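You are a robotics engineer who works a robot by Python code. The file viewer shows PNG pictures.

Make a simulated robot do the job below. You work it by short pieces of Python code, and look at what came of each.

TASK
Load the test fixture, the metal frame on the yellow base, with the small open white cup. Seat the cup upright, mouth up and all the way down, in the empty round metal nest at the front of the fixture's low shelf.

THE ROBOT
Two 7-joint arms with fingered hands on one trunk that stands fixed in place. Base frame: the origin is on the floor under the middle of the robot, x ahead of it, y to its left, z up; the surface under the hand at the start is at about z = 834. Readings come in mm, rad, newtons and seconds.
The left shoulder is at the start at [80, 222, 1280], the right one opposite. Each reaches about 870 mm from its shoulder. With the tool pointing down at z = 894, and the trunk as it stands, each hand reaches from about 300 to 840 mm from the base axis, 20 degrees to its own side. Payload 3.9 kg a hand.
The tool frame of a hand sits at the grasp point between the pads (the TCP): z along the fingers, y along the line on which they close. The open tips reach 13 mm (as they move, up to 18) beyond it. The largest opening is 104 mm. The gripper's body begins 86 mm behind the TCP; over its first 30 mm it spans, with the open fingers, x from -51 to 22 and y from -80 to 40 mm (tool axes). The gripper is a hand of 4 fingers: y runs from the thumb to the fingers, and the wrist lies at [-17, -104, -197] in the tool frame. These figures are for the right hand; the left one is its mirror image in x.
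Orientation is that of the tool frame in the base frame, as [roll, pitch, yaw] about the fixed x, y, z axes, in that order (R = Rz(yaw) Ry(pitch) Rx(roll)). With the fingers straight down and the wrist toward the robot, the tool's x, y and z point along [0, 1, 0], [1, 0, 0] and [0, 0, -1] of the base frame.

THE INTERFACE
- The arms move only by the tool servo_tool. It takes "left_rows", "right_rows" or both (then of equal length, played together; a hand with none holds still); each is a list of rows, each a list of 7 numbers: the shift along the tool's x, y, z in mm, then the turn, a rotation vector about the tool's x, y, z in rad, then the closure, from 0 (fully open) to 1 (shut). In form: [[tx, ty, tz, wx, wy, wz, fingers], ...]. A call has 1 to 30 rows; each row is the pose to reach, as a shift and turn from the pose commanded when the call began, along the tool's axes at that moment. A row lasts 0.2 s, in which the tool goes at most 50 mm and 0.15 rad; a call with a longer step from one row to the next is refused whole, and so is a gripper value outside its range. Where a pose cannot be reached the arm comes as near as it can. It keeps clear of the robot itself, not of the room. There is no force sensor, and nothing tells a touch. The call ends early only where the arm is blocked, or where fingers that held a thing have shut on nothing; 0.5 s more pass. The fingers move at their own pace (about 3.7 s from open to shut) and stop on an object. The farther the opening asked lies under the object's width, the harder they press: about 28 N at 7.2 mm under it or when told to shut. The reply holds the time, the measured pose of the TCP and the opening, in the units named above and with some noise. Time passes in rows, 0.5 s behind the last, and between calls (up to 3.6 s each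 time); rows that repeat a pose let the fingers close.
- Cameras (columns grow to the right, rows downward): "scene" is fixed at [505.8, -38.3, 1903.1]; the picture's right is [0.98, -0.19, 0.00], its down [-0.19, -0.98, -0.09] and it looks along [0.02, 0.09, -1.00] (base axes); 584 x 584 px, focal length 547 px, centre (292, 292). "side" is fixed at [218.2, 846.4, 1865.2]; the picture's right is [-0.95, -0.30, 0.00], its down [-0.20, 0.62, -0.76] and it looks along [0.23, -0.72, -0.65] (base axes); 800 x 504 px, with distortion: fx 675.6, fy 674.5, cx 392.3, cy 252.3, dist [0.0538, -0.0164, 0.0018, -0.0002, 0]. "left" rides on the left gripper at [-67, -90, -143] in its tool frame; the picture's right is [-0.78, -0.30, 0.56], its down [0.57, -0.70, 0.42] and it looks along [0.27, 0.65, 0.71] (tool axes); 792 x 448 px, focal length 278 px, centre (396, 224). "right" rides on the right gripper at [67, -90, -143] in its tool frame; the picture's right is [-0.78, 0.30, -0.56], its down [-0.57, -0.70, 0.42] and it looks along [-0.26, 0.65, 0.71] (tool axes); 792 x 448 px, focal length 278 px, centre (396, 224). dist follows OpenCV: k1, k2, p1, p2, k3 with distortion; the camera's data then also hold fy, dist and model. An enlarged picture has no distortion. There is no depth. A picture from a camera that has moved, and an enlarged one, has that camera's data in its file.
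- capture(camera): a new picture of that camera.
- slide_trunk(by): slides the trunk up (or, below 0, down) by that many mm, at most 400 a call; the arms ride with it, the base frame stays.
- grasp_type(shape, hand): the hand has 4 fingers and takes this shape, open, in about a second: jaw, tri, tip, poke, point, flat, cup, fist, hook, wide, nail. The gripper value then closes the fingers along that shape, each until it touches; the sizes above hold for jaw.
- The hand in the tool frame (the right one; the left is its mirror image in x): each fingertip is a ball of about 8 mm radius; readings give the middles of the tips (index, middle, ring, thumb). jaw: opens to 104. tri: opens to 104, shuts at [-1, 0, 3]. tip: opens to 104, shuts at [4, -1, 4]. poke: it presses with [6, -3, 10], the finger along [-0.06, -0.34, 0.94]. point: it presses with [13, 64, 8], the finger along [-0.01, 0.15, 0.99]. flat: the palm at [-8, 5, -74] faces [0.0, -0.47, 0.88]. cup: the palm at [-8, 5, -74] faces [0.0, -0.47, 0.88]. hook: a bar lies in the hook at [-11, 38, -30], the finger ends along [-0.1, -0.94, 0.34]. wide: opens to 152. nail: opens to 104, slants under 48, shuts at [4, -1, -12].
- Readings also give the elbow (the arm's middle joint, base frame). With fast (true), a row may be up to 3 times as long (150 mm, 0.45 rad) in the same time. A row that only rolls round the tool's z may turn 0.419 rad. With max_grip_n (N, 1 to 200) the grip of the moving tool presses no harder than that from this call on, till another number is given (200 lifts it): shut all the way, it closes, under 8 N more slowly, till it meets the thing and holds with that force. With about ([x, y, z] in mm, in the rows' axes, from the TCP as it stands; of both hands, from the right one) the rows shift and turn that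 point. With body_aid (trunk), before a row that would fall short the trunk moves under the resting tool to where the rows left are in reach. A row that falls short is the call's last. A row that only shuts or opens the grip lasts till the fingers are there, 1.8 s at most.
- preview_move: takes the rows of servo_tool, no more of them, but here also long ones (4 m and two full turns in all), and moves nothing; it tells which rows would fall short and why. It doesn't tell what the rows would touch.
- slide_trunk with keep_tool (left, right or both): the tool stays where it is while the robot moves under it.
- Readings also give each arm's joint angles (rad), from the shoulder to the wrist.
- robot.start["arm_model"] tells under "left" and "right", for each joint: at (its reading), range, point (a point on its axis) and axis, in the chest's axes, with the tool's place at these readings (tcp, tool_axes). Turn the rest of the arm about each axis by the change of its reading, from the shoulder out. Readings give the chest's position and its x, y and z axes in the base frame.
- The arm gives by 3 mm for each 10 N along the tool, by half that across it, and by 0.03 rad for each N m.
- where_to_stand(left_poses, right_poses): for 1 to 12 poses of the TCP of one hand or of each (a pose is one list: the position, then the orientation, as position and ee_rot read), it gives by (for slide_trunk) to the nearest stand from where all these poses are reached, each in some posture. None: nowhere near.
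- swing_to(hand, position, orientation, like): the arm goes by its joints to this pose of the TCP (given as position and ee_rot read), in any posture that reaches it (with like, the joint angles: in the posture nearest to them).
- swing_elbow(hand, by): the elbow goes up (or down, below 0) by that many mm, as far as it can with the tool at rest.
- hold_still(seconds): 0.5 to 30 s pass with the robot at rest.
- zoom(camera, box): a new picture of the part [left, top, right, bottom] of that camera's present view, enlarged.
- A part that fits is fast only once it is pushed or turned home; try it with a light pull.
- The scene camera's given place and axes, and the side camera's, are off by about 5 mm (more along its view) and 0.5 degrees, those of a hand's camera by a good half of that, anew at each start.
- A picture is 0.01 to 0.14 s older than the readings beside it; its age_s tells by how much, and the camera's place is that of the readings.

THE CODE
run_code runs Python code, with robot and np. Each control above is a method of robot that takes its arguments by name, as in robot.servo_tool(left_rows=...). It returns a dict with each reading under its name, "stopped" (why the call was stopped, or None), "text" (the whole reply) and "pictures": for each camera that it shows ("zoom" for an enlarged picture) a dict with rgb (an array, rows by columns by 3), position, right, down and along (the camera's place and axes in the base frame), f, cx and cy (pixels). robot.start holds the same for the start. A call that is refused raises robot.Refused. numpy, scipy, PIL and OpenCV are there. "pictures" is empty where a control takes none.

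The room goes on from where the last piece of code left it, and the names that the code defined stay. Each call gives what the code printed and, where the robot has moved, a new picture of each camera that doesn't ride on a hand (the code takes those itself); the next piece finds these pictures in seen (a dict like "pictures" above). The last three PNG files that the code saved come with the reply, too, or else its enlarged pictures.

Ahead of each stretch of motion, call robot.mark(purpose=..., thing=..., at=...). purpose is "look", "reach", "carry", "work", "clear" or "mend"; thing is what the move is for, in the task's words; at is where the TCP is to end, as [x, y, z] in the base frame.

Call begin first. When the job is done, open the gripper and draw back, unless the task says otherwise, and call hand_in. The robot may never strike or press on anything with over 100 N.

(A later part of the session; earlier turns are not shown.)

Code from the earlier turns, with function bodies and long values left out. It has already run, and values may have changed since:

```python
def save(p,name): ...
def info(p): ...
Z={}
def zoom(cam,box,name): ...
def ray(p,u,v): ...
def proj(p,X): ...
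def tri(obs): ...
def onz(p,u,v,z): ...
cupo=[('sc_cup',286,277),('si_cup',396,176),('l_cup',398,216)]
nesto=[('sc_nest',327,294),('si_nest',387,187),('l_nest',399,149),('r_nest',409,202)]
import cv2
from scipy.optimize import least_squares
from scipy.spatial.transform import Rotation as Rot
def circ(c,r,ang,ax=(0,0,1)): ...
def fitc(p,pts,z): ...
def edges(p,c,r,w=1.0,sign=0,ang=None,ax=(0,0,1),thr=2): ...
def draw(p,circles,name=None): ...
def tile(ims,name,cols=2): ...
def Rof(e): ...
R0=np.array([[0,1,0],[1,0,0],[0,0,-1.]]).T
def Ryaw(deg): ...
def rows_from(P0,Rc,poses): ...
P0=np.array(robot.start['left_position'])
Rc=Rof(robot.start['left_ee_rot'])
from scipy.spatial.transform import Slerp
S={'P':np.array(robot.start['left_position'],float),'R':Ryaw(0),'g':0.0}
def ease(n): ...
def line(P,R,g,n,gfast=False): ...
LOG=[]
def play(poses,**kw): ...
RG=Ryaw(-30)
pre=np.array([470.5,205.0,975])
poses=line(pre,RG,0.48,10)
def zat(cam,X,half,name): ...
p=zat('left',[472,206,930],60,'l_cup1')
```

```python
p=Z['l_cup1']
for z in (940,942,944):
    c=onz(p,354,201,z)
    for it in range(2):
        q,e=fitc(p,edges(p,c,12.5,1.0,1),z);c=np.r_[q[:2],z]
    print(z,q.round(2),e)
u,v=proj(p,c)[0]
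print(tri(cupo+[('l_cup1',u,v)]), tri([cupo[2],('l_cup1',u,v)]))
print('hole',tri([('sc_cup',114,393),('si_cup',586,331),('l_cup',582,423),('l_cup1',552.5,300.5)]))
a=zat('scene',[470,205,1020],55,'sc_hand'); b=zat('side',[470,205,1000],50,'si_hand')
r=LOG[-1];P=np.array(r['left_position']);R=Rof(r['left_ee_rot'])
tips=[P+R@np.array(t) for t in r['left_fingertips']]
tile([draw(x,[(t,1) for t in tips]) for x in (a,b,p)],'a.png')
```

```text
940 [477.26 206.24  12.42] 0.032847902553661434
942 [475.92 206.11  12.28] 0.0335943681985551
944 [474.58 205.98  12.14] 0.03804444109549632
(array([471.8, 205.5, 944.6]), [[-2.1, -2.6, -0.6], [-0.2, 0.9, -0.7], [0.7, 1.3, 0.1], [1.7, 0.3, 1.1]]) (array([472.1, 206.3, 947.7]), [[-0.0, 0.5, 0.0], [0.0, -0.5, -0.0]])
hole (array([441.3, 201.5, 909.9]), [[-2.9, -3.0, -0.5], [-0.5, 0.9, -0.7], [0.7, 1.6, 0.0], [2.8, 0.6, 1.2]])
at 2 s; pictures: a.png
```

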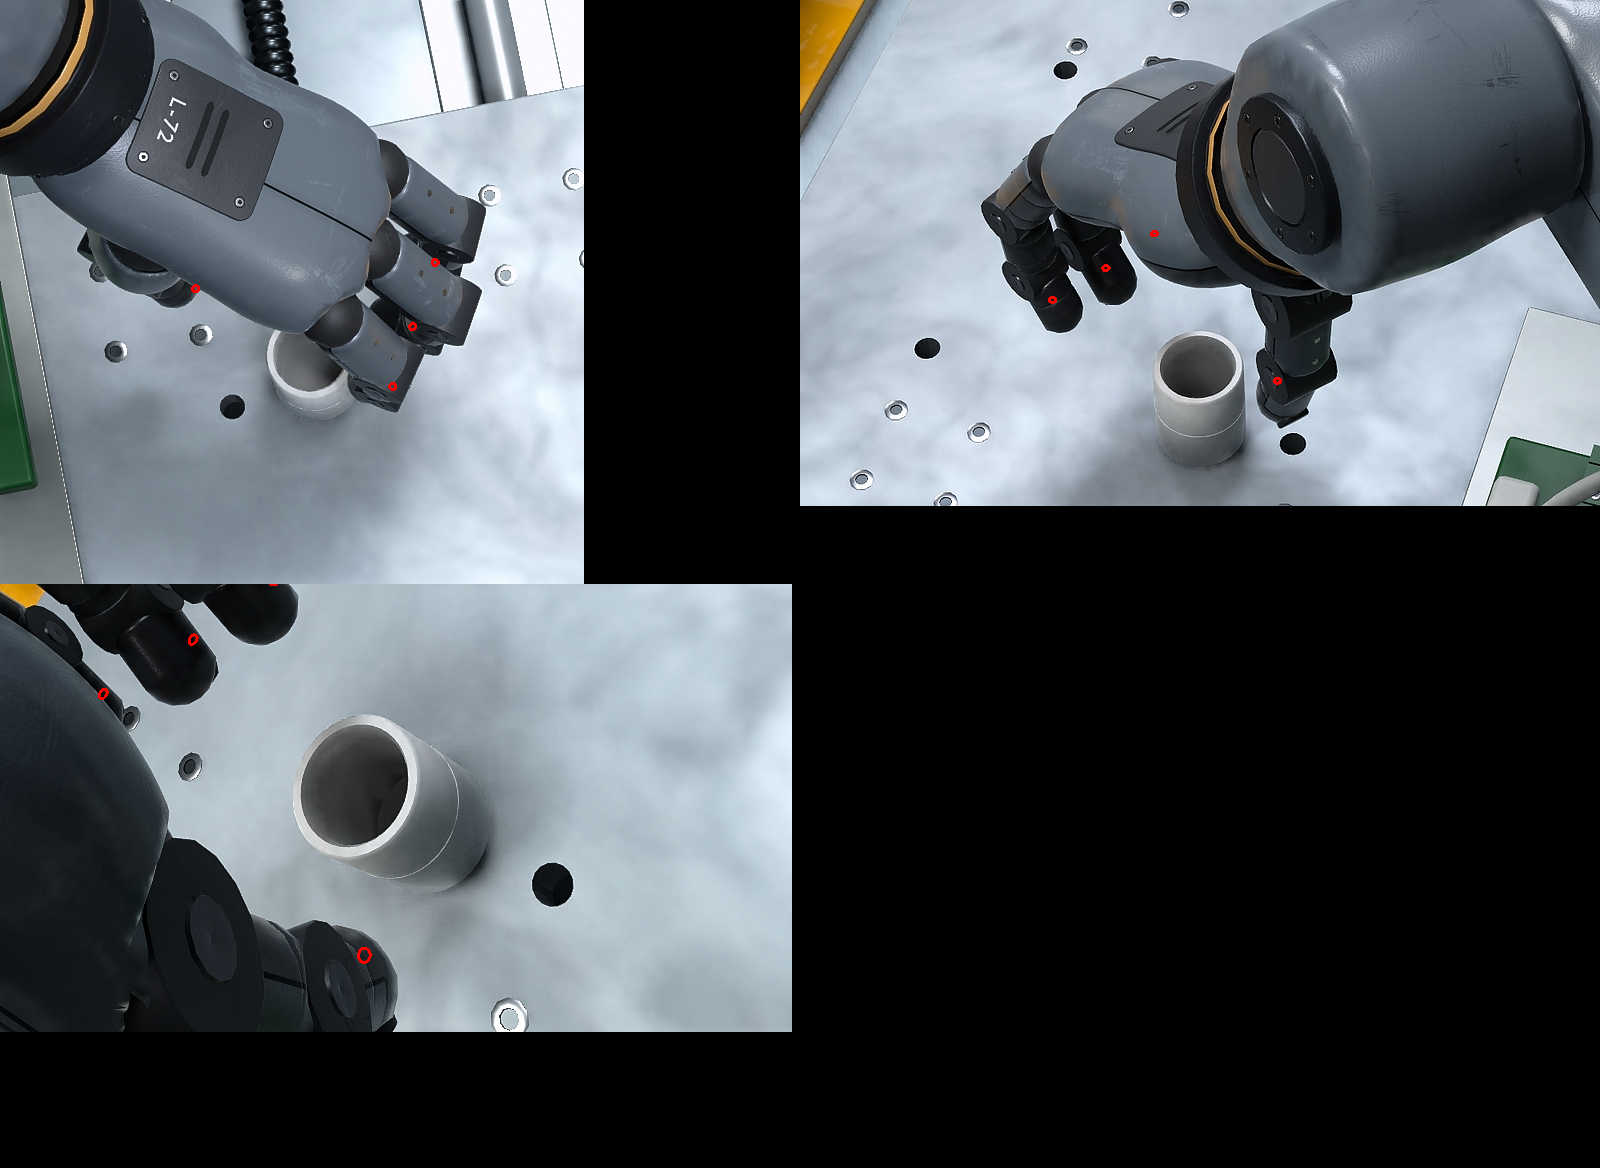

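```python
def gam(im,g=0.5): return (255*(np.asarray(im)/255.)**g).astype(np.uint8)
a=zat('left',(tips[0]+tips[1])/2,37,'l_t01'); b=zat('left',tips[3],37,'l_t3')
c_=zat('side',(tips[1]+tips[2])/2,20,'si_t12'); d=zat('side',tips[3],20,'si_t3')
tile([gam(draw(x,[(t,0.1) for t in tips])) for x in (a,b,c_,d)],'a.png')
PR=np.array(r['right_position']);RR=Rof(r['right_ee_rot'])
rt=[PR+RR@np.array(t) for t in r['right_fingertips']]
a=zat('scene',tips[3],20,'sc_t3'); b=zat('scene',rt[3],20,'sc_rt3'); c_=zat('side',rt[3],20,'si_rt3'); d=zat('right',rt[3],37,'r_rt3')
tile([gam(draw(x,[(t,0.1) for t in tips+rt])) for x in (a,b,c_,d)],'b.png')
```

```text
at 2 s; pictures: a.png, b.png
```

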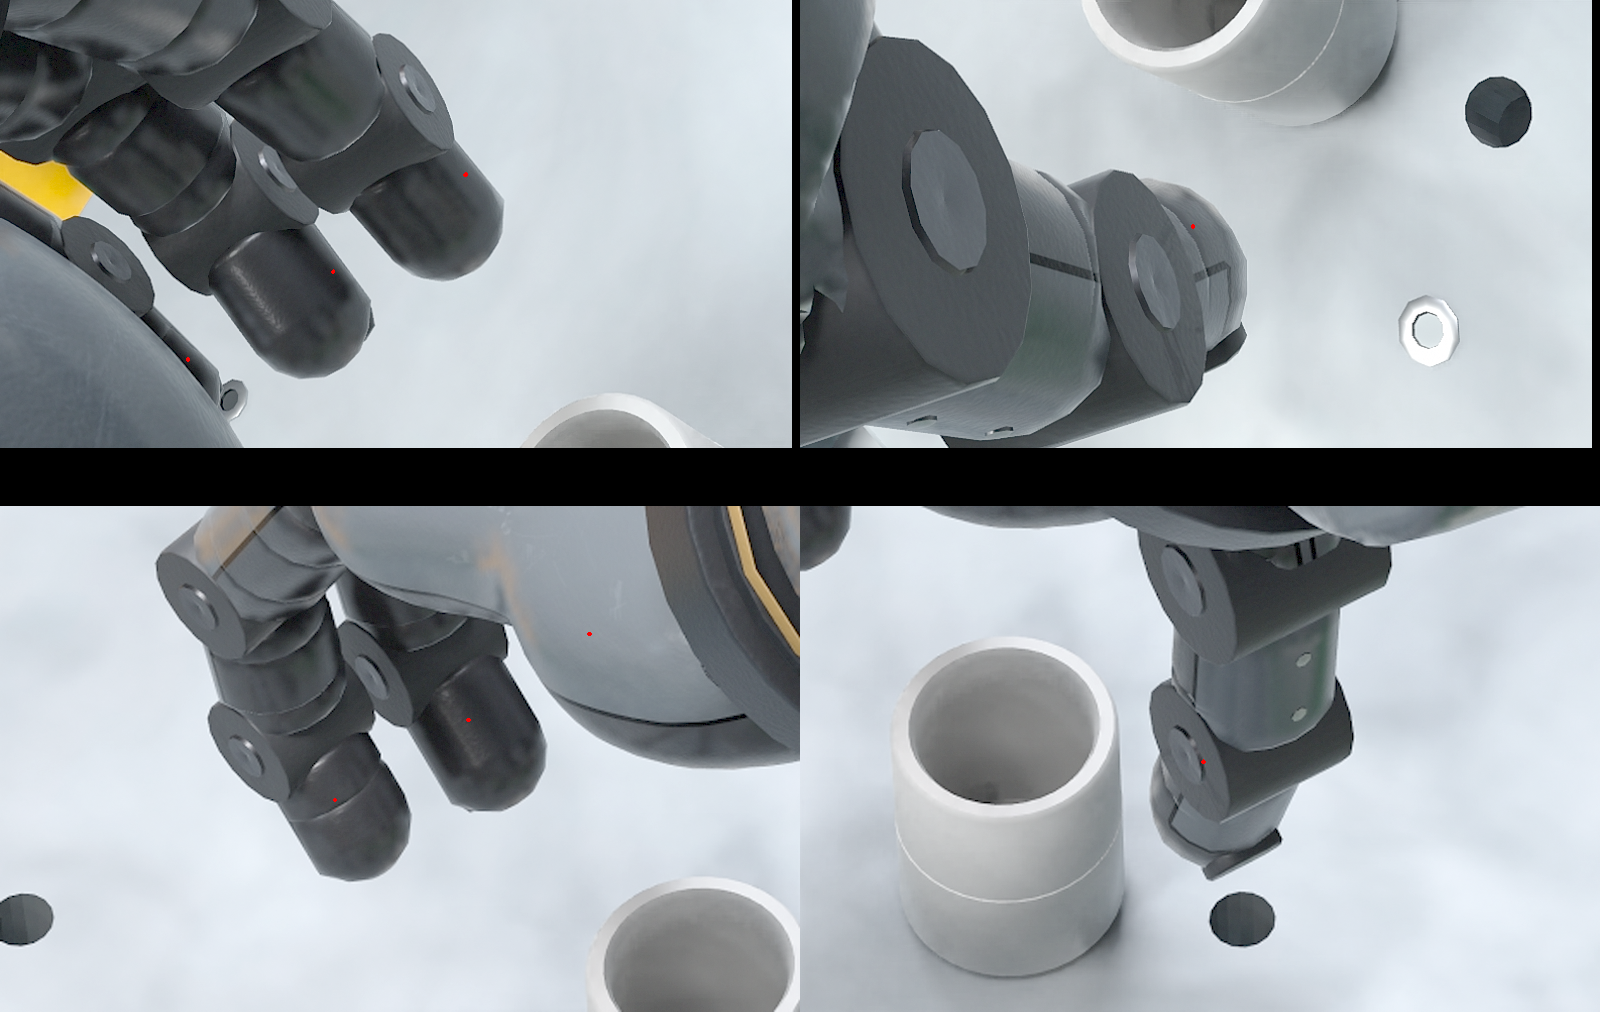

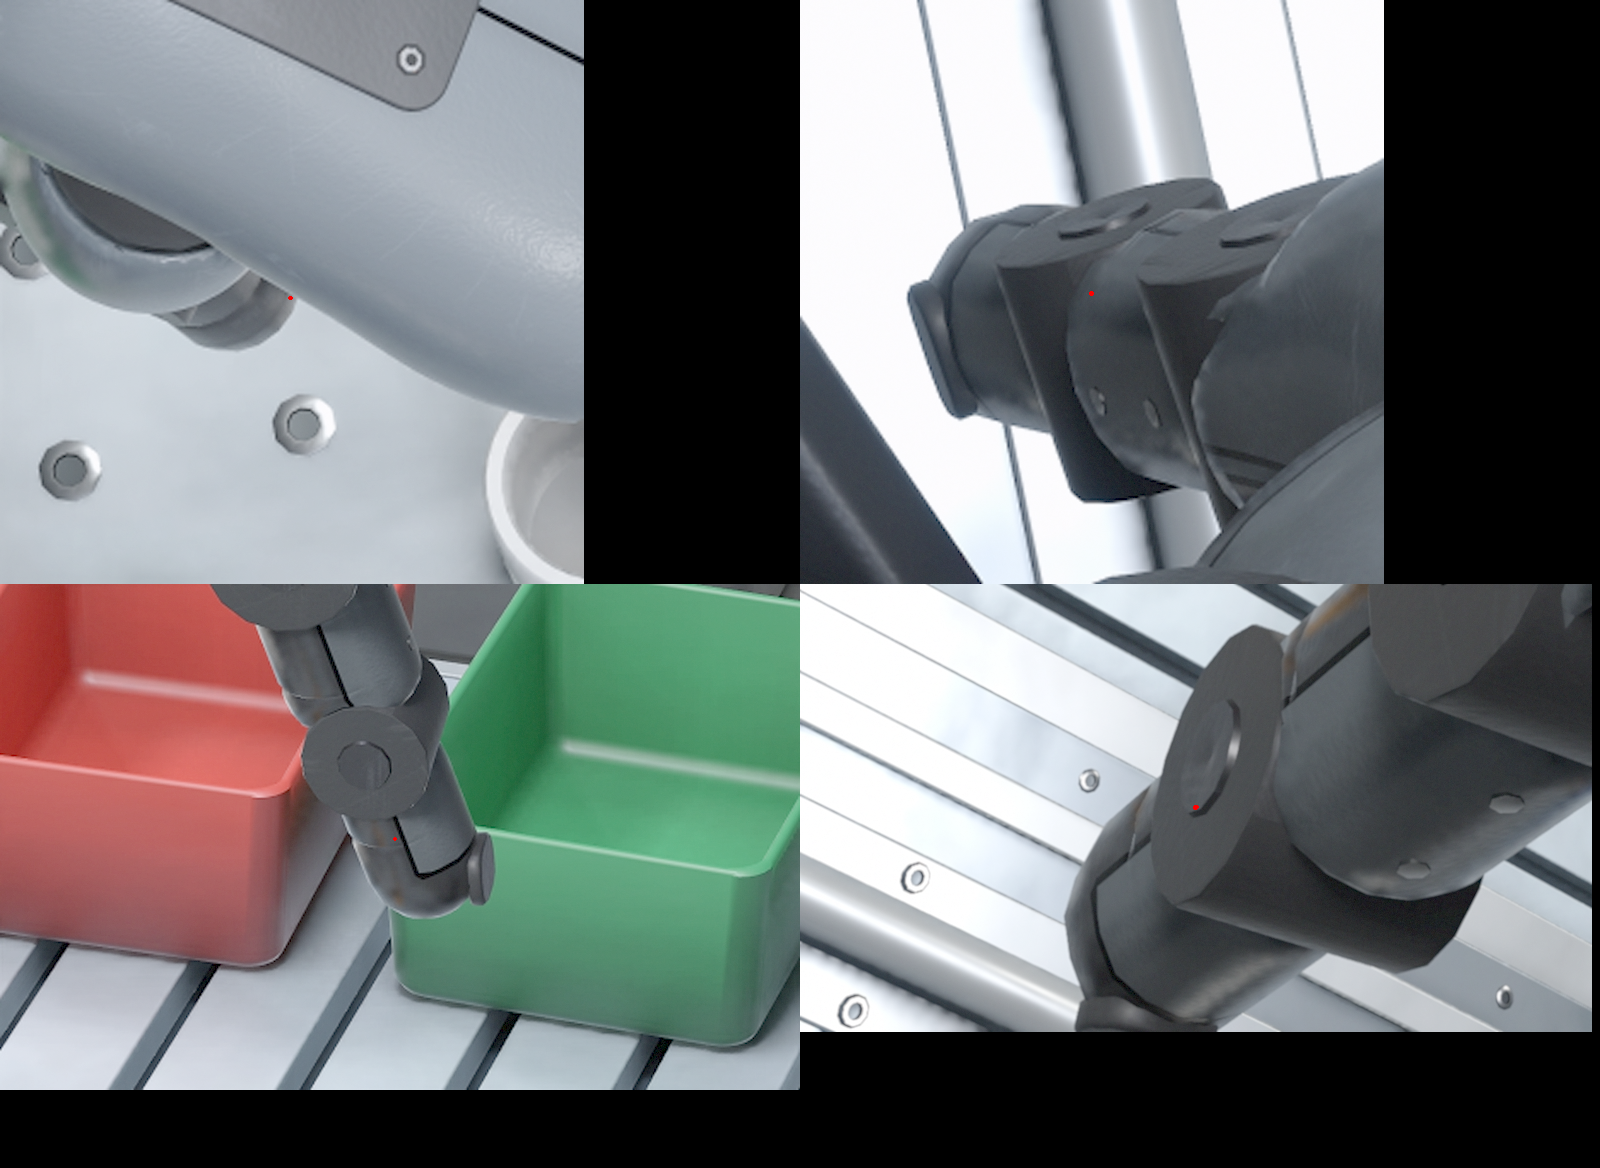

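```python
def blob(p,u,v,rad):
    g=np.asarray(p['rgb']).astype(float).mean(2)
    for it in range(3):
        yy,xx=np.mgrid[:g.shape[0],:g.shape[1]]; m=(xx+.5-u)**2+(yy+.5-v)**2<rad**2
        bg=np.percentile(g[m],75);lo=g[m].min()
        w=np.clip((bg*0.85-g)/(bg*0.85-max(lo,bg*.45)),0,1)*m
        u,v=((xx+.5)*w).sum()/w.sum(),((yy+.5)*w).sum()/w.sum()
    return u,v
sc0=robot.start['pictures']['scene']
holes={'h1':(232,223),'h2':(302,210),'h3':(245,293),'h4':(316,279)}
OBS=[] # point, picture, camera, u, v
ims=[]
for h,(u,v) in holes.items():
    X=onz(sc0,u+.5,v+.5,907)+[2,2,0]
    for cam in ('scene','side','left','right'):
        if cam=='right' and h!='h4': continue
        p=zat(cam,X,37 if cam in('left','right') else 42,cam+h); uu,vv=proj(p,X)[0]
        rad=9*p['f']/((X-p['position'])@np.array(p['along']))
        uu,vv=blob(p,uu,vv,rad); OBS.append((h,cam+h,cam,uu,vv))
        im=p['rgb'].astype(np.uint8).copy();cv2.circle(im,(int(uu),int(vv)),2,(255,0,0),-1);ims.append(im[int(vv)-60:int(vv)+60,int(uu)-60:int(uu)+60])
for h,(u,v) in {'h1':(594,369),'h2':(526,276),'h3':(714,314),'h4':(613,225)}.items():
    OBS.append((h,'left0','left',*blob(Z['left0'],u+.5,v+.5,8)))
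tile(ims,'a.png',7)
camof=lambda n:{'sc':'scene','si':'side','l':'left','r':'right'}[n.split('_')[0]]
def add(pt,obs):
    for n,u,v in obs: OBS.append((pt,n,camof(n),u,v))
def cen(n,u,v,z,r,w):
    p=Z[n];c=onz(p,u,v,z)
    for it in range(2):
        q,e=fitc(p,edges(p,c,r,w,1),z);c=np.r_[q[:2],z]
    return (n,*proj(p,c)[0])
add('cup',[cen(*o,942,12.4,1) for o in cupo+[('l_cup1',354,201)]])
add('nest',[cen(*o,997.4,17,.8) for o in nesto])
add('pcR',[('sc_fix',211,240),('r_fix',339,272),('l_fix',355,103),('si_fix2',436,354)])
add('pcL',[('sc_fix',177,82),('r_fix',220,187),('l_fix',166,256),('si_fix2',383,428)])
add('screw',[('sc_fix',151,468),('si_nest',647,80),('l_fix',712,117)])
add('t0',[('l_t01',446,222)]);add('t1',[('l_t01',310,320),('si_t12',490,249)]);add('t2',[('si_t12',354,319)])
add('t3',[('l_t3',368,272),('si_t3',418,297),('sc_t3',232,284)]);add('rt3',[('sc_rt3',228,312),('si_rt3',418,273),('r_rt3',378,344)])
KNOWN={'t0':tips[0],'t1':tips[1],'t2':tips[2],'t3':tips[3],'rt3':rt[3]}
CAMS=['scene','side','left','right']
def corr(p,e):
    Rm=np.array([p['right'],p['down'],p['along']]).T; q=dict(p)
    q['position']=np.array(p['position'])+Rm@e[:3]; R2=Rm@Rot.from_rotvec(e[3:]/1000).as_matrix()
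    q['right'],q['down'],q['along']=R2.T; return q
def bundle():
    names=sorted({o[0] for o in OBS})
    X0=[KNOWN[n] if n in KNOWN else tri([(o[1],o[3],o[4]) for o in OBS if o[0]==n])[0] for n in names]
    def f(x):
        E=x[:24].reshape(4,6);X=x[24:].reshape(-1,3);res=[]
        for pt,n,cam,u,v in OBS:
            p=corr(Z[n],E[CAMS.index(cam)]);Xp=X[names.index(pt)]
            d=(Xp-p['position'])@p['along']
            res+=list((proj(p,Xp)[0]-[u,v])*d/p['f']/(0.9 if pt[:2]=='pc' or pt in KNOWN else 0.5))
        for n in KNOWN: res+=list((X[names.index(n)]-KNOWN[n])/0.6)
        for i in range(4): res+=list(E[i]/(np.array([4,4,7,6,6,6])*(1 if i<2 else .6)))
        return np.array(res)
    s=least_squares(f,np.r_[np.zeros(24),np.ravel(X0)])
    sd=np.sqrt(np.diag(np.linalg.inv(s.jac.T@s.jac)))
    E=dict(zip(CAMS,s.x[:24].reshape(4,6)));X=dict(zip(names,s.x[24:].reshape(-1,3)))
    for k in E: print(k,E[k].round(1))
    for i,k in enumerate(names): print(k,X[k].round(1),sd[24+3*i:27+3*i].round(1))
    print('rms',np.sqrt((s.fun[:2*len(OBS)]**2).mean()),[(o[0],o[1],s.fun[2*i:2*i+2].round(1)) for i,o in enumerate(OBS) if abs(s.fun[2*i:2*i+2]).max()>1.2])
    return E,X
E,XX=bundle()
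```

```text
scene [ 6.6 -0.8  3.7 -1.7 -2.1  4.8]
side [-0.8 10.5 13.  12.  -3.  -7.1]
left [ 2.1 -3.  -0.6  5.1  3.1 -1. ]
right [ 0.1 -3.1  9.9 -3.4 -3.3 -5.5]
cup [474.8 201.1 944.4] [0.6 0.5 1. ]
h1 [443.9 196.4 915.8] [0.6 0.5 1.1]
h2 [574.9 197.  908.1] [0.7 0.6 1. ]
h3 [443.4  65.2 896.1] [0.6 0.7 1.1]
h4 [575.8  64.6 908.6] [0.7 0.7 1. ]
nest [ 747.7  -68.2 1000. ] [1.  0.8 1.2]
pcL [ 764.8   61.3 1064.2] [1.  0.8 1.2]
pcR [ 765.2  -26.1 1064.6] [1.1 0.9 1.2]
rt3 [ 533.  -192.9 1246.6] [0.5 0.6 0.6]
screw [ 729.4 -148.4  969.7] [1.1 1.1 1.4]
t0 [494.8 180.6 972. ] [0.6 0.5 0.6]
t1 [504.7 198.7 972.5] [0.5 0.5 0.5]
t2 [516.  216.8 975.3] [0.5 0.5 0.6]
t3 [437.7 224.4 973. ] [0.5 0.5 0.6]
rms 2.6091299612322914 [('h1', 'sceneh1', array([-0.7, -2.6])), ('h1', 'sideh1', array([3.4, 4.2])), ('h1', 'lefth1', array([-3.3, -3.7])), ('h2', 'sideh2', array([-0.4,  2.5])), ('h2', 'lefth2', array([-1.8, -2. ])), ('h3', 'sceneh3', array([1.2, 1.5])), ('h3', 'sideh3', array([ -7.9, -13.6])), ('h3', 'lefth3', array([ 8.2, 10.1])), ('h4', 'sideh4', array([0.7, 3.1])), ('h4', 'lefth4', array([-2.8,  0.2])), ('h1', 'left0', array([ 2.6, -1.6])), ('h2', 'left0', array([ 1.4, -0.2])), ('h3', 'left0', array([-2.6,  4.4])), ('h4', 'left0', array([ 1.9, -2.4])), ('cup', 'si_cup', array([0.8, 1.6])), ('cup', 'l_cup', array([ 1.3, -0.6])), ('cup', 'l_cup1', array([-1.3, -0.9])), ('nest', 'l_nest', array([-1.4, -0.4])), ('pcL', 'si_fix2', array([-1.7, -1. ])), ('screw', 'si_nest', array([2.1, 1.6])), ('screw', 'l_fix', array([-1.7, -1.8])), ('t0', 'l_t01', array([-0.3, -1.3])), ('t1', 'l_t01', array([ 0.3, -1.8])), ('t2', 'si_t12', array([-1. ,  1.4])), ('rt3', 'si_rt3', array([ 3.4, -0.3])), ('rt3', 'r_rt3', array([-0. , -1.9]))]
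at 2 s; pictures: a.png
```

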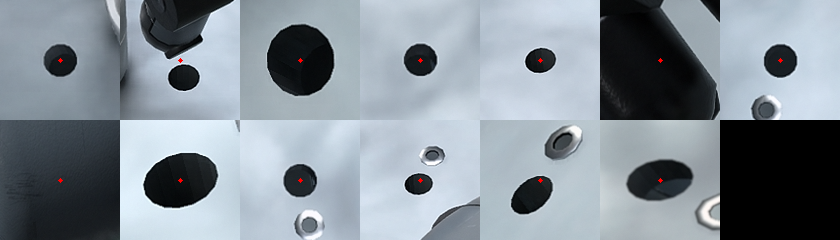

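```python
O2=[]
for o in OBS:
    if o[1] in ('lefth2','sideh3'): continue
    if o[1]=='sideh1': o=('h1','si_cup','side',586,331)
    if o[1]=='sideh4': o=(*o[:3],o[3]-1.5,o[4]+3.5)
    if o[1]=='lefth4': o=(*o[:3],o[3]-9,o[4]+14.5)
    O2.append(o)
OBS=O2
E,XX=bundle()
```

```text
scene [3.8 1.2 6.2 0.7 2.3 3.4]
side [ 2.  -1.3  1.5  2.3 -4.1  0.2]
left [ 2.7 -4.4 -1.5  3.8 -0.7 -3.5]
right [-0.2 -2.9  9.3  0.3 -0.7 -5. ]
cup [476.2 200.9 941.8] [0.6 0.5 1. ]
h1 [445.3 196.8 907.1] [0.6 0.5 1.2]
h2 [577.  197.3 907. ] [0.7 0.6 1.2]
h3 [445.7  65.  906.8] [0.6 0.7 1.3]
h4 [577.6  65.3 907.2] [0.7 0.7 1. ]
nest [ 748.5  -67.7 1001.3] [1.  0.8 1.2]
pcL [ 765.4   61.4 1066.1] [1.  0.8 1.2]
pcR [ 765.6  -25.7 1066.4] [1.1 0.9 1.3]
rt3 [ 532.6 -193.1 1247. ] [0.5 0.6 0.6]
screw [ 730.1 -147.5  970.8] [1.1 1.1 1.4]
t0 [495.  180.4 972.1] [0.6 0.5 0.6]
t1 [505.  198.8 972.4] [0.5 0.5 0.5]
t2 [516.3 217.1 975.1] [0.5 0.5 0.6]
t3 [438.1 224.4 972.5] [0.5 0.5 0.6]
rms 0.4090607758300752 []
at 2 s; pictures: none, as the robot has not moved
```

```python
S['P']=np.array(LOG[-1]['left_position'],float)
G=np.array([475.1,199.9,933.8])
robot.mark(purpose='reach',thing='small open white cup',at=G.tolist())
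poses=line(G,RG,0.56,5)+[(G,RG,1.0)]
r=play(poses,max_grip_n=10)
def zc(cam,X,half,name): return corr(zat(cam,X,half,name),E[cam])
c=XX['cup']
ps=[zc('left',c-[0,0,15],45,'l_g'),zc('side',c-[0,0,15],30,'si_g')]
tile([gam(draw(p,[(c,12.5),(c-[0,0,35],15)]),.7) for p in ps],'a.png')
```

```text
cmd [475.1 199.9 933.8] stopped None
time: 5.5
left_position: [476.2, 200.3, 934.0]
left_ee_rot: [3.14, 0.003, 1.047]
left_finger_gap: 22.5
left_shape: jaw
left_fingertips: [[-8.0, 19.2, 4.1], [11.1, 18.8, 3.8], [30.7, 13.4, 0.7], [0.6, -20.3, 2.3]]
left_joint angles: [-0.045, 0.791, -0.347, 2.262, 0.623, -1.162, 0.188]
left_elbow: [84.8, 423.1, 1068.5]
left joints allow a turn about the tool's z of: [3.665, -1.92]
trunk travel left (down, up): [-731.0, 209.0]
chest position: [-0.1, -1.1, 1277.7]
chest axes: [[1.0, 0.0, -0.0001], [0.0, 1.0, 0.0], [0.0001, 0.0, 1.0]]
at 6 s; pictures: scene, side, a.png
```

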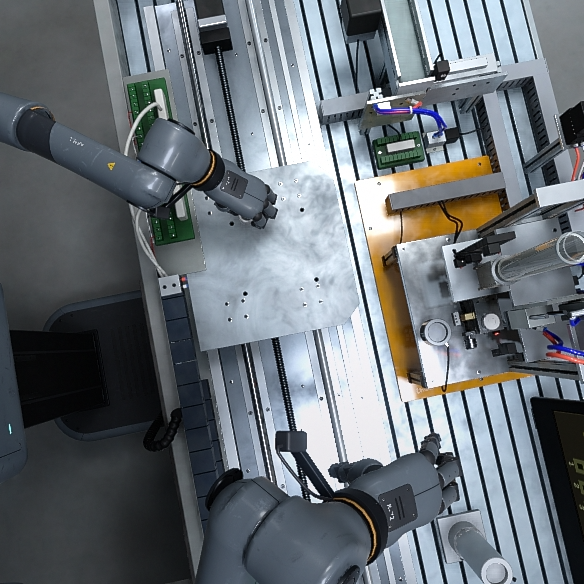

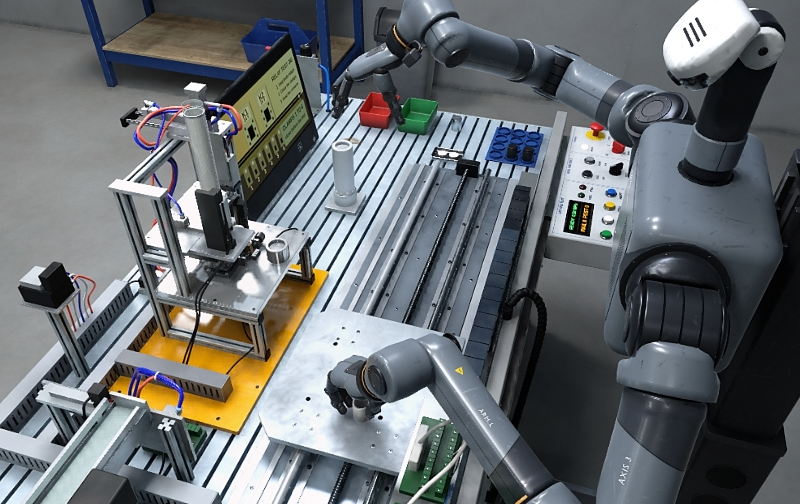

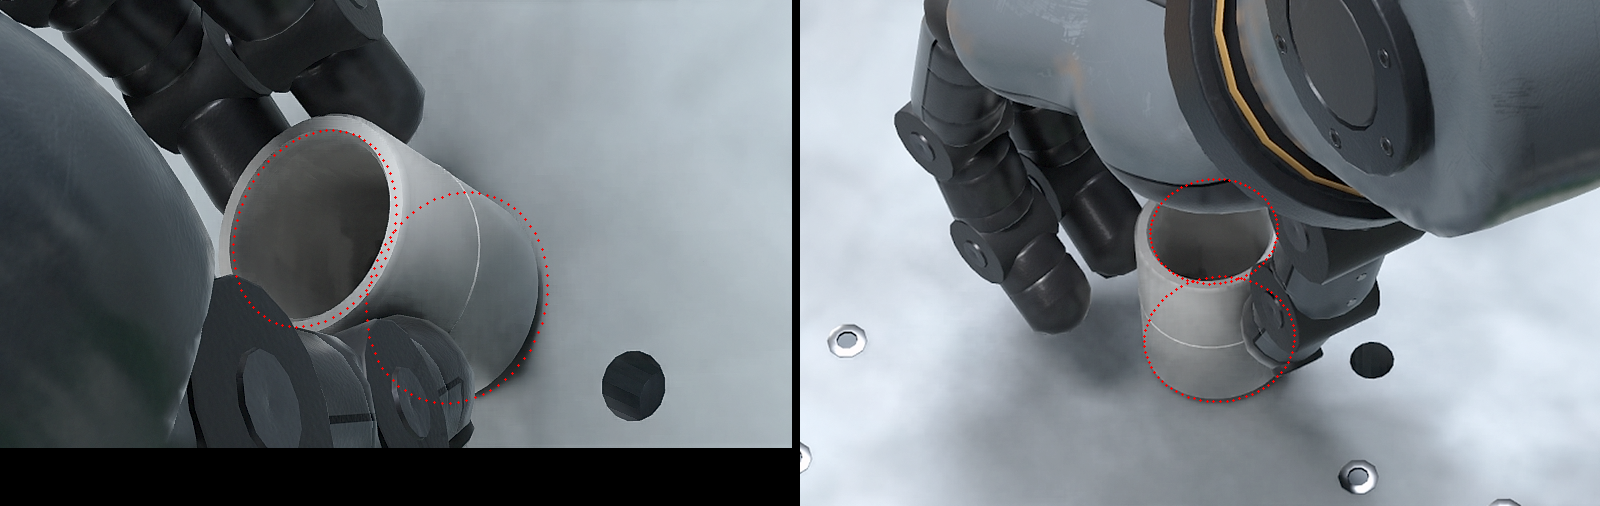

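```python
def tric(obs):
    o2=[]
    for n,u,v in obs:
        Z['_'+n]=corr(Z[n],E[camof(n)]); o2.append(('_'+n,u,v))
    return tri(o2)
P1=np.array(LOG[0]['left_position'])
for nm,o in (('ring PIP outer',[('sc_hand',473,200),('si_hand',195,215)]),('ring MCP',[('sc_hand',380,168),('si_hand',254,160)])):
    X,e=tric(o); print(nm,'rel TCP',(X-P1).round(1),'tool',(RG.T@(X-P1)).round(1),e)
p=corr(Z['sc_hand'],E['scene'])
for uv,dz in (((487,207),45),((409,168),80),((390,200),90),((378,135),90)):
    print(uv,(onz(p,*uv,P1[2]+dz)-P1).round(1))
N=XX['nest']
for nm,o in (('press low',[('sc_fix',367,268),('r_fix',440,200)]),('press black',[('sc_fix',354,269),('r_fix',433,211)]),('press FR top',[('sc_fix',426,316),('r_fix',503,160)]),('tube block',[('sc_fix',333,197),('r_fix',378,152)])):
    print(nm,(tric(o)[0]-N).round(1))
print('plate corner',(XX['pcR']-N).round(1))
from scipy.interpolate import BSpline
def curve(ctrl,n,k=3):
    ctrl=np.array(ctrl,float);m=len(ctrl);t=np.r_[[0]*k,np.linspace(0,1,m-k+1),[1]*k]
    C=BSpline(t,ctrl,k)(np.linspace(0,1,800));s=np.r_[0,np.cumsum(np.linalg.norm(np.diff(C,axis=0),axis=1))]
    return np.array([[np.interp(x*s[-1],s,C[:,i]) for i in range(3)] for x in ease(n)])
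S['P']=np.array([475.8,200.2,933.9])
H=np.array([N[0]-0.5,N[1]-1.2,1037])
path=curve([S['P'],S['P']+[0,0,60],[530,110,1050],[650,-72,1052],[715,-72,1045],H],20)
print(path.round(0))
poses=[(x,RG,1.0) for x in path]
print(robot.preview_move(left_rows=rows_from(S['P'],S['R'],poses))['text'])
```

```text
ring PIP outer rel TCP [67.  13.2 43. ] tool [ 44.9  51.4 -43. ] [[1.3, 0.4, 0.2], [-1.3, -0.4, -0.2]]
ring MCP rel TCP [41.9 16.8 82.3] tool [ 35.5  27.9 -82.3] [[0.0, 0.0, 0.0], [-0.0, -0.0, -0.0]]
(487, 207) [72.  10.1 45. ]
(409, 168) [50.3 15.9 80. ]
(390, 200) [42.9  4.4 90. ]
(378, 135) [43.1 24.3 90. ]
press low [ 66.9  13.3 133.5]
press black [ 64.4  13.8 123.8]
press FR top [ 64.2 -11.1 192.2]
tube block [ 52.   52.5 146.1]
plate corner [17.1 42.  65.2]
[[ 476.  200.  937.]
 [ 476.  199.  947.]
 [ 478.  197.  961.]
 [ 482.  189.  979.]
 [ 491.  176.  997.]
 [ 502.  157. 1013.]
 [ 517.  133. 1026.]
 [ 533.  107. 1035.]
 [ 551.   79. 1042.]
 [ 570.   51. 1046.]
 [ 590.   23. 1049.]
 [ 610.   -4. 1050.]
 [ 632.  -28. 1050.]
 [ 654.  -48. 1050.]
 [ 678.  -62. 1048.]
 [ 701.  -68. 1046.]
 [ 721.  -70. 1043.]
 [ 736.  -70. 1040.]
 [ 745.  -69. 1038.]
 [ 748.  -69. 1037.]]
every row is in reach
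left fingertips at the last pose, as now bent (base frame): [[761.0, -85.0, 1033.0], [770.0, -69.0, 1033.0], [776.0, -49.0, 1037.0], [731.0, -59.0, 1035.0]]
at 6 s; pictures: scene, side
```

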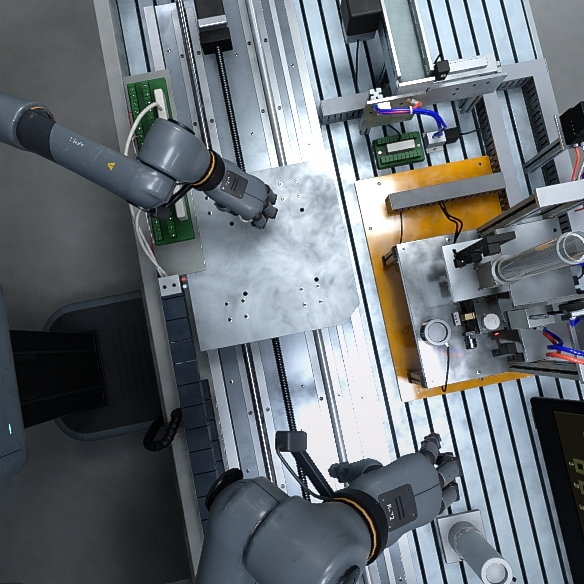

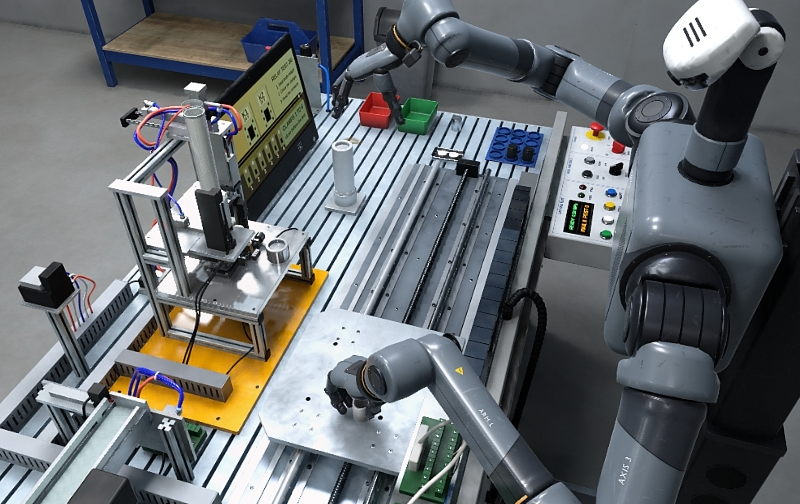

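```python
robot.mark(purpose='carry',thing='small open white cup to the round metal nest',at=[float(H[0]),float(H[1]),1019.0])
r=play(poses)
P=np.array(r['left_position']);R=Rof(r['left_ee_rot'])
c=P+[0.6,1.0,8]
ps=[zc('left',N+[0,0,15],55,'l_h'),zc('side',N+[0,0,15],30,'si_h'),zc('right',N+[0,0,15],37,'r_h'),zc('scene',N+[0,0,15],45,'sc_h')]
tile([gam(draw(p,[(c,12.5),(c-[0,0,35],15),(N,17)]),.7) for p in ps],'a.png')
```

```text
cmd [ 748.   -68.9 1037. ] stopped stopped in row 9 (left hand): the held thing left the tool; the commanded pose is now the measured one
time: 7.7
left_position: [548.7, 85.5, 1039.3]
left_ee_rot: [-3.139, 0.002, 1.048]
left_finger_gap: 3.6
left_shape: jaw
left_fingertips: [[-8.1, 10.1, 3.9], [11.4, 9.3, 4.4], [30.1, 5.9, 0.3], [1.0, -10.5, 3.1]]
left_joint angles: [0.49, 0.628, -0.539, 2.128, 0.63, -1.464, 0.431]
left_elbow: [234.3, 366.5, 1080.0]
left joints allow a turn about the tool's z of: [3.665, -1.047]
trunk travel left (down, up): [-731.0, 209.0]
chest position: [1.3, -1.2, 1277.4]
chest axes: [[1.0, -0.0002, -0.0011], [0.0002, 1.0, 0.0011], [0.0011, -0.0011, 1.0]]
stopped in row 9 (left hand): the held thing left the tool; the commanded pose is now the measured one
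at 8 s; pictures: scene, side, a.png
```

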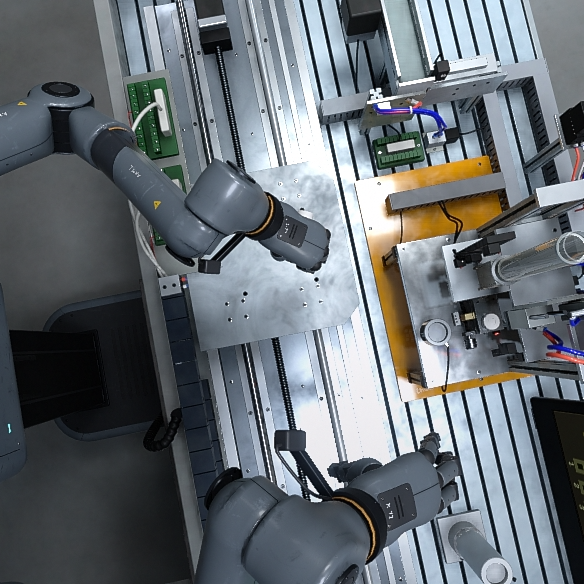

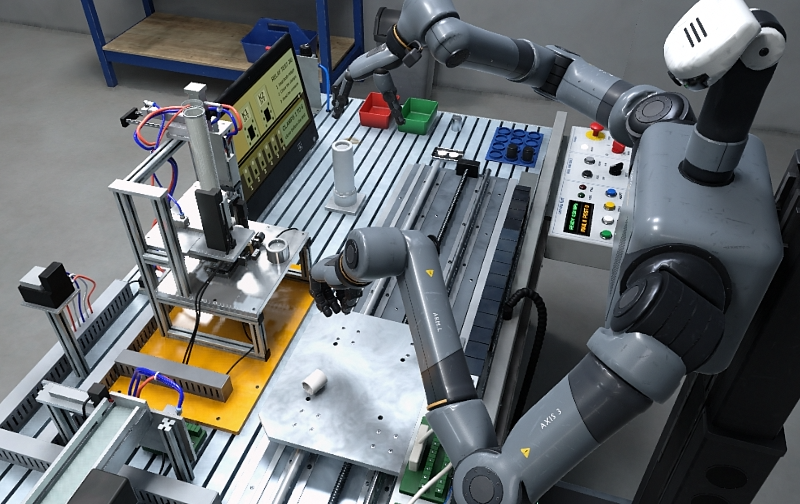

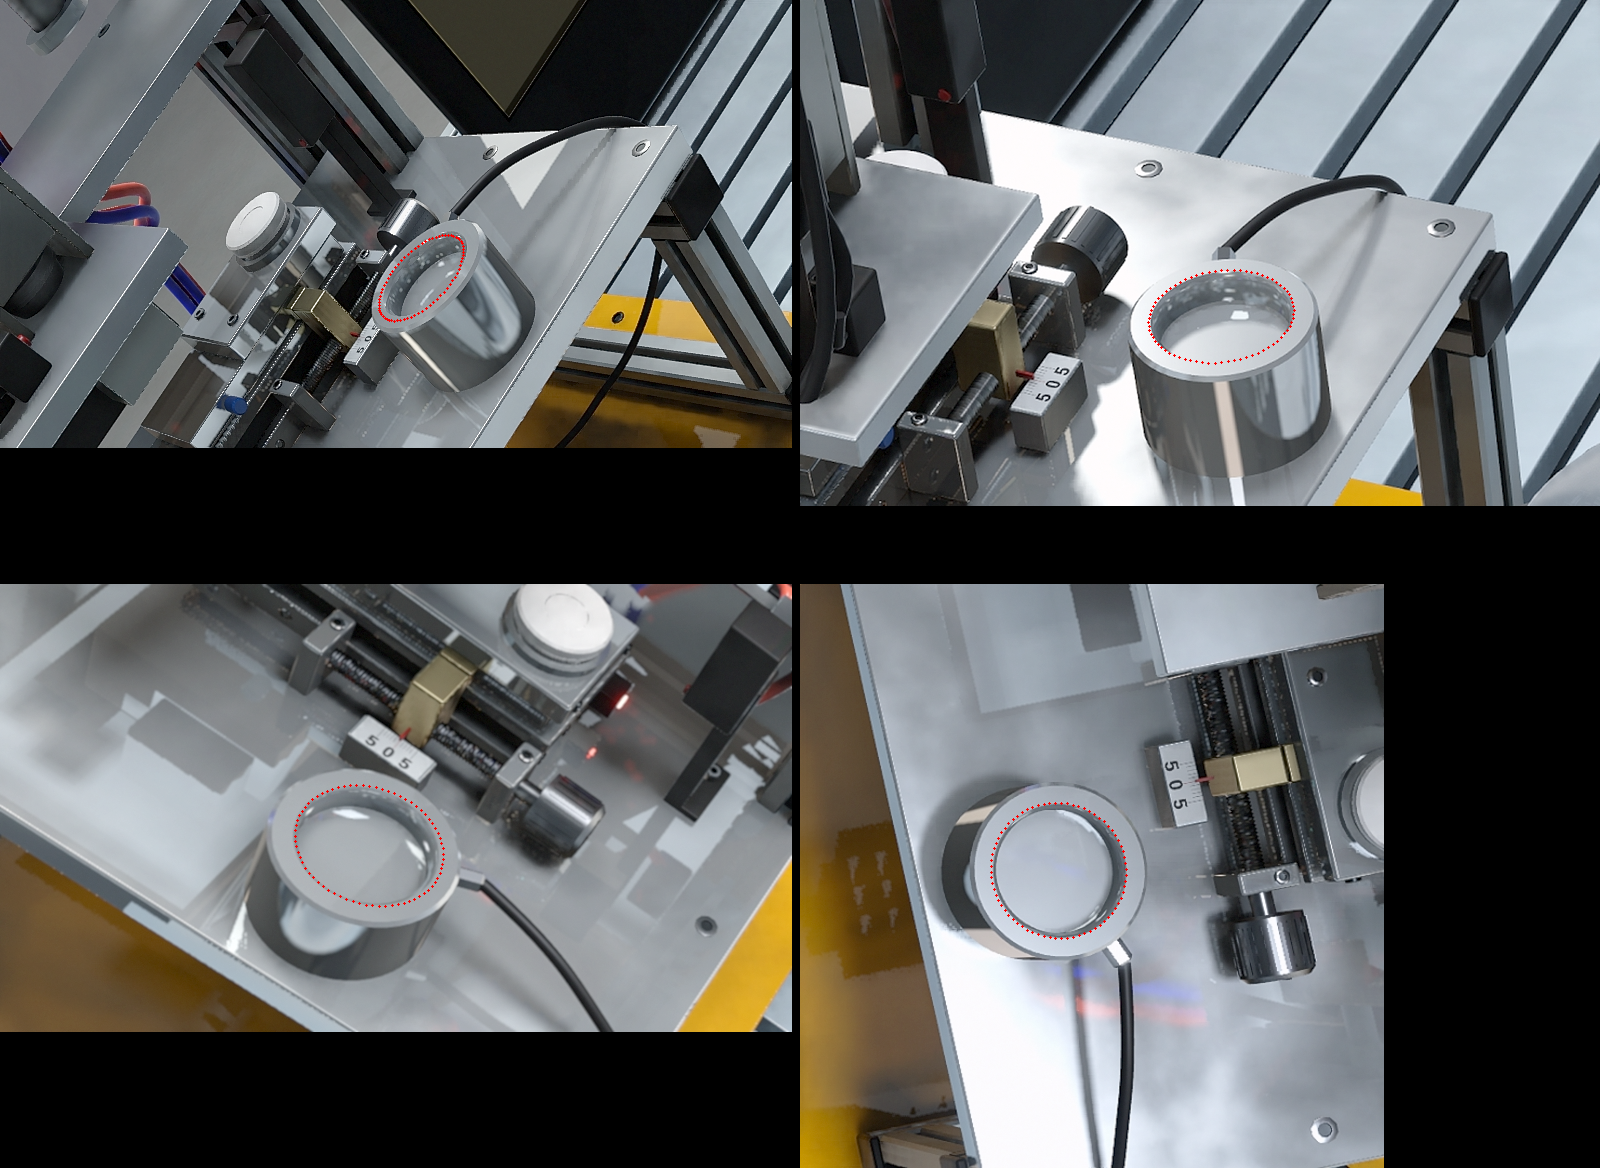

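```python
ims=[]
for k in ['scene','side','left']:
    rr=robot.capture(camera=k); p=rr['pictures'][k]; Z[k+'2']=p; save(p,k+'2.png')
print(rr['text'])
tile([Z['l_h_full']['rgb'],Z['si_h_full']['rgb'],Z['left2']['rgb'],Z['side2']['rgb']],'a.png')
```

```text
taken
at 9 s; pictures: side2.png, left2.png, a.png
```

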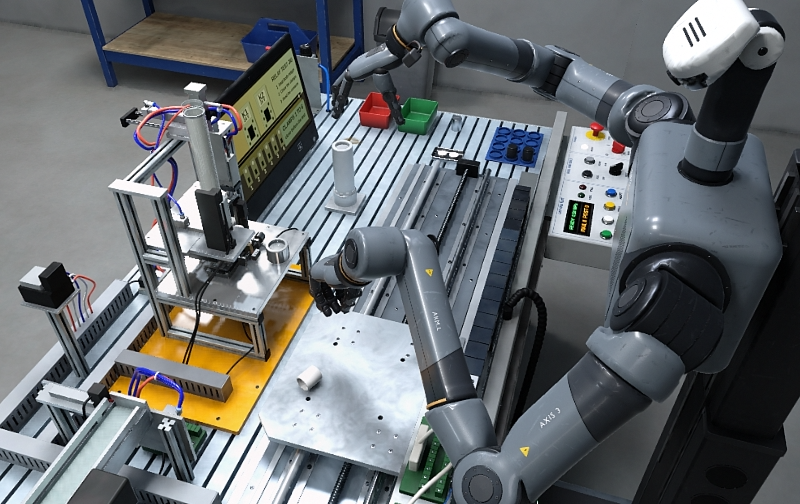

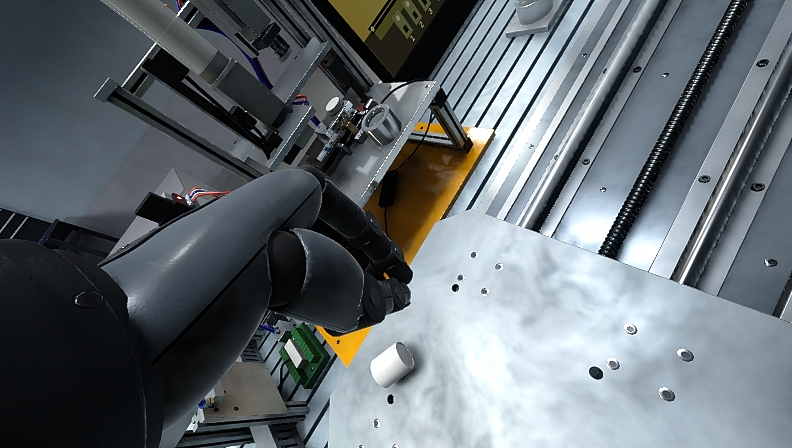

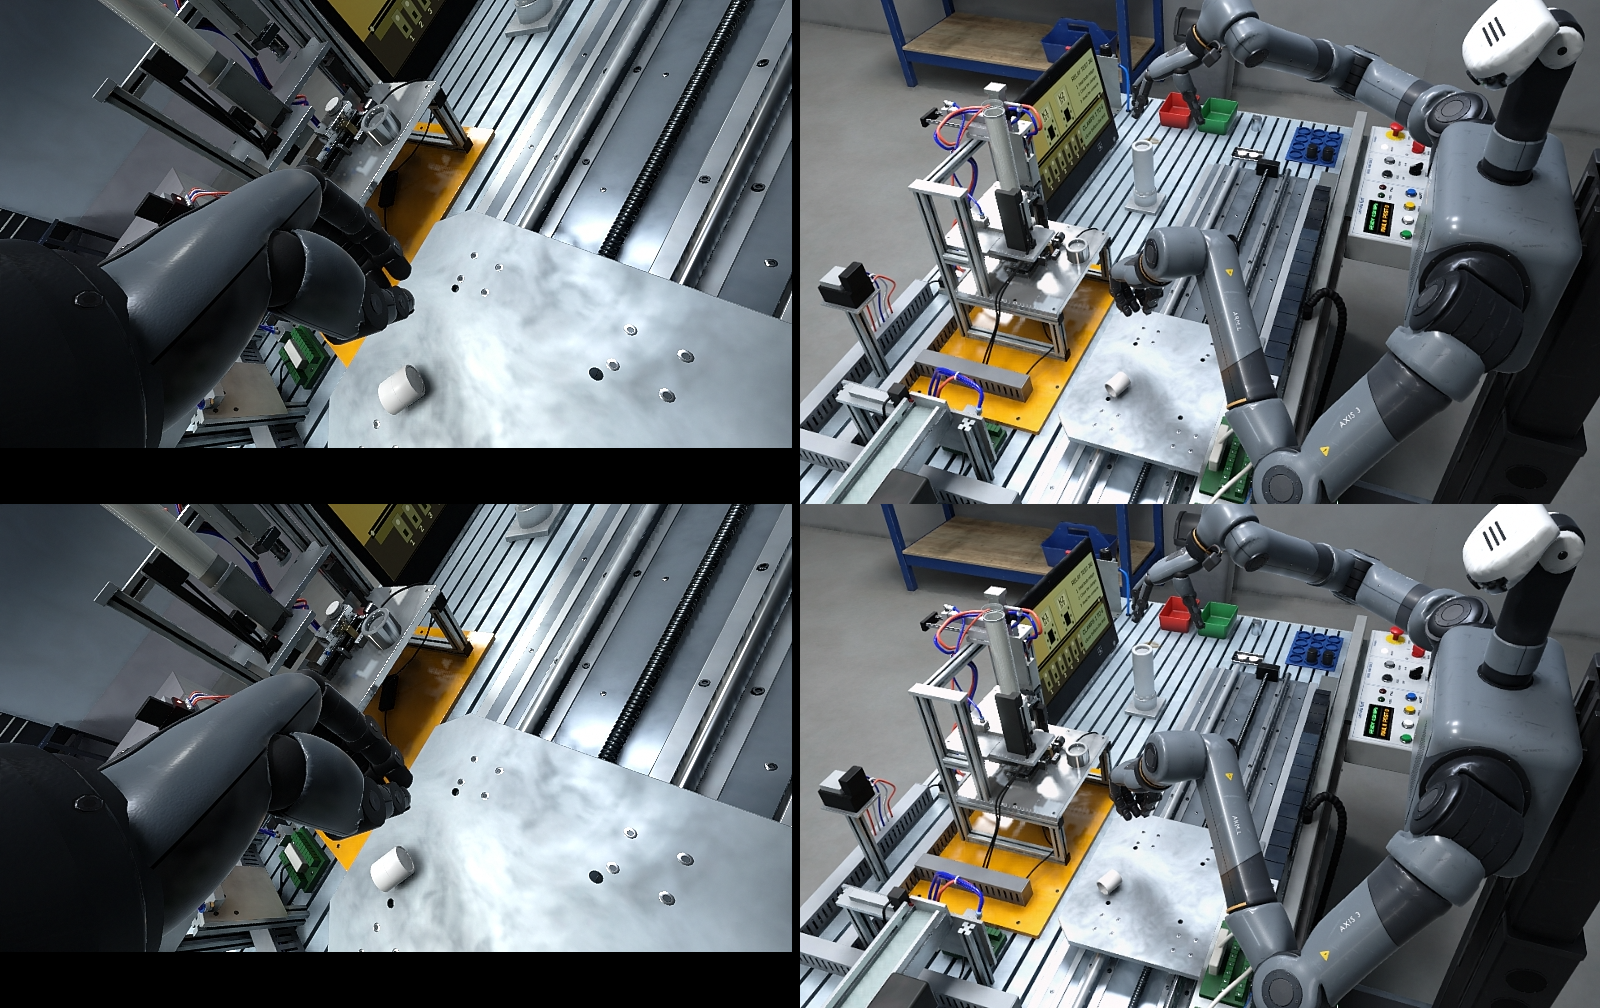

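```python
Z['l_2']=Z['left2'];Z['si_2']=Z['side2']
C0,e=tric([('l_2',392,365),('si_2',309.5,378)]);print(C0,e)
ps=[zc('left',C0,40,'l_c2'),zc('side',C0,25,'si_c2'),zc('scene',C0,30,'sc_c2'),zc('right',C0,40,'r_c2')]
tile([gam(draw(p,[(C0,.1)]),.9) for p in ps],'a.png')
```

```text
[587.2 165.5 920.9] [[0.1, -0.0, 0.0], [-0.1, 0.0, -0.0]]
at 9 s; pictures: a.png
```

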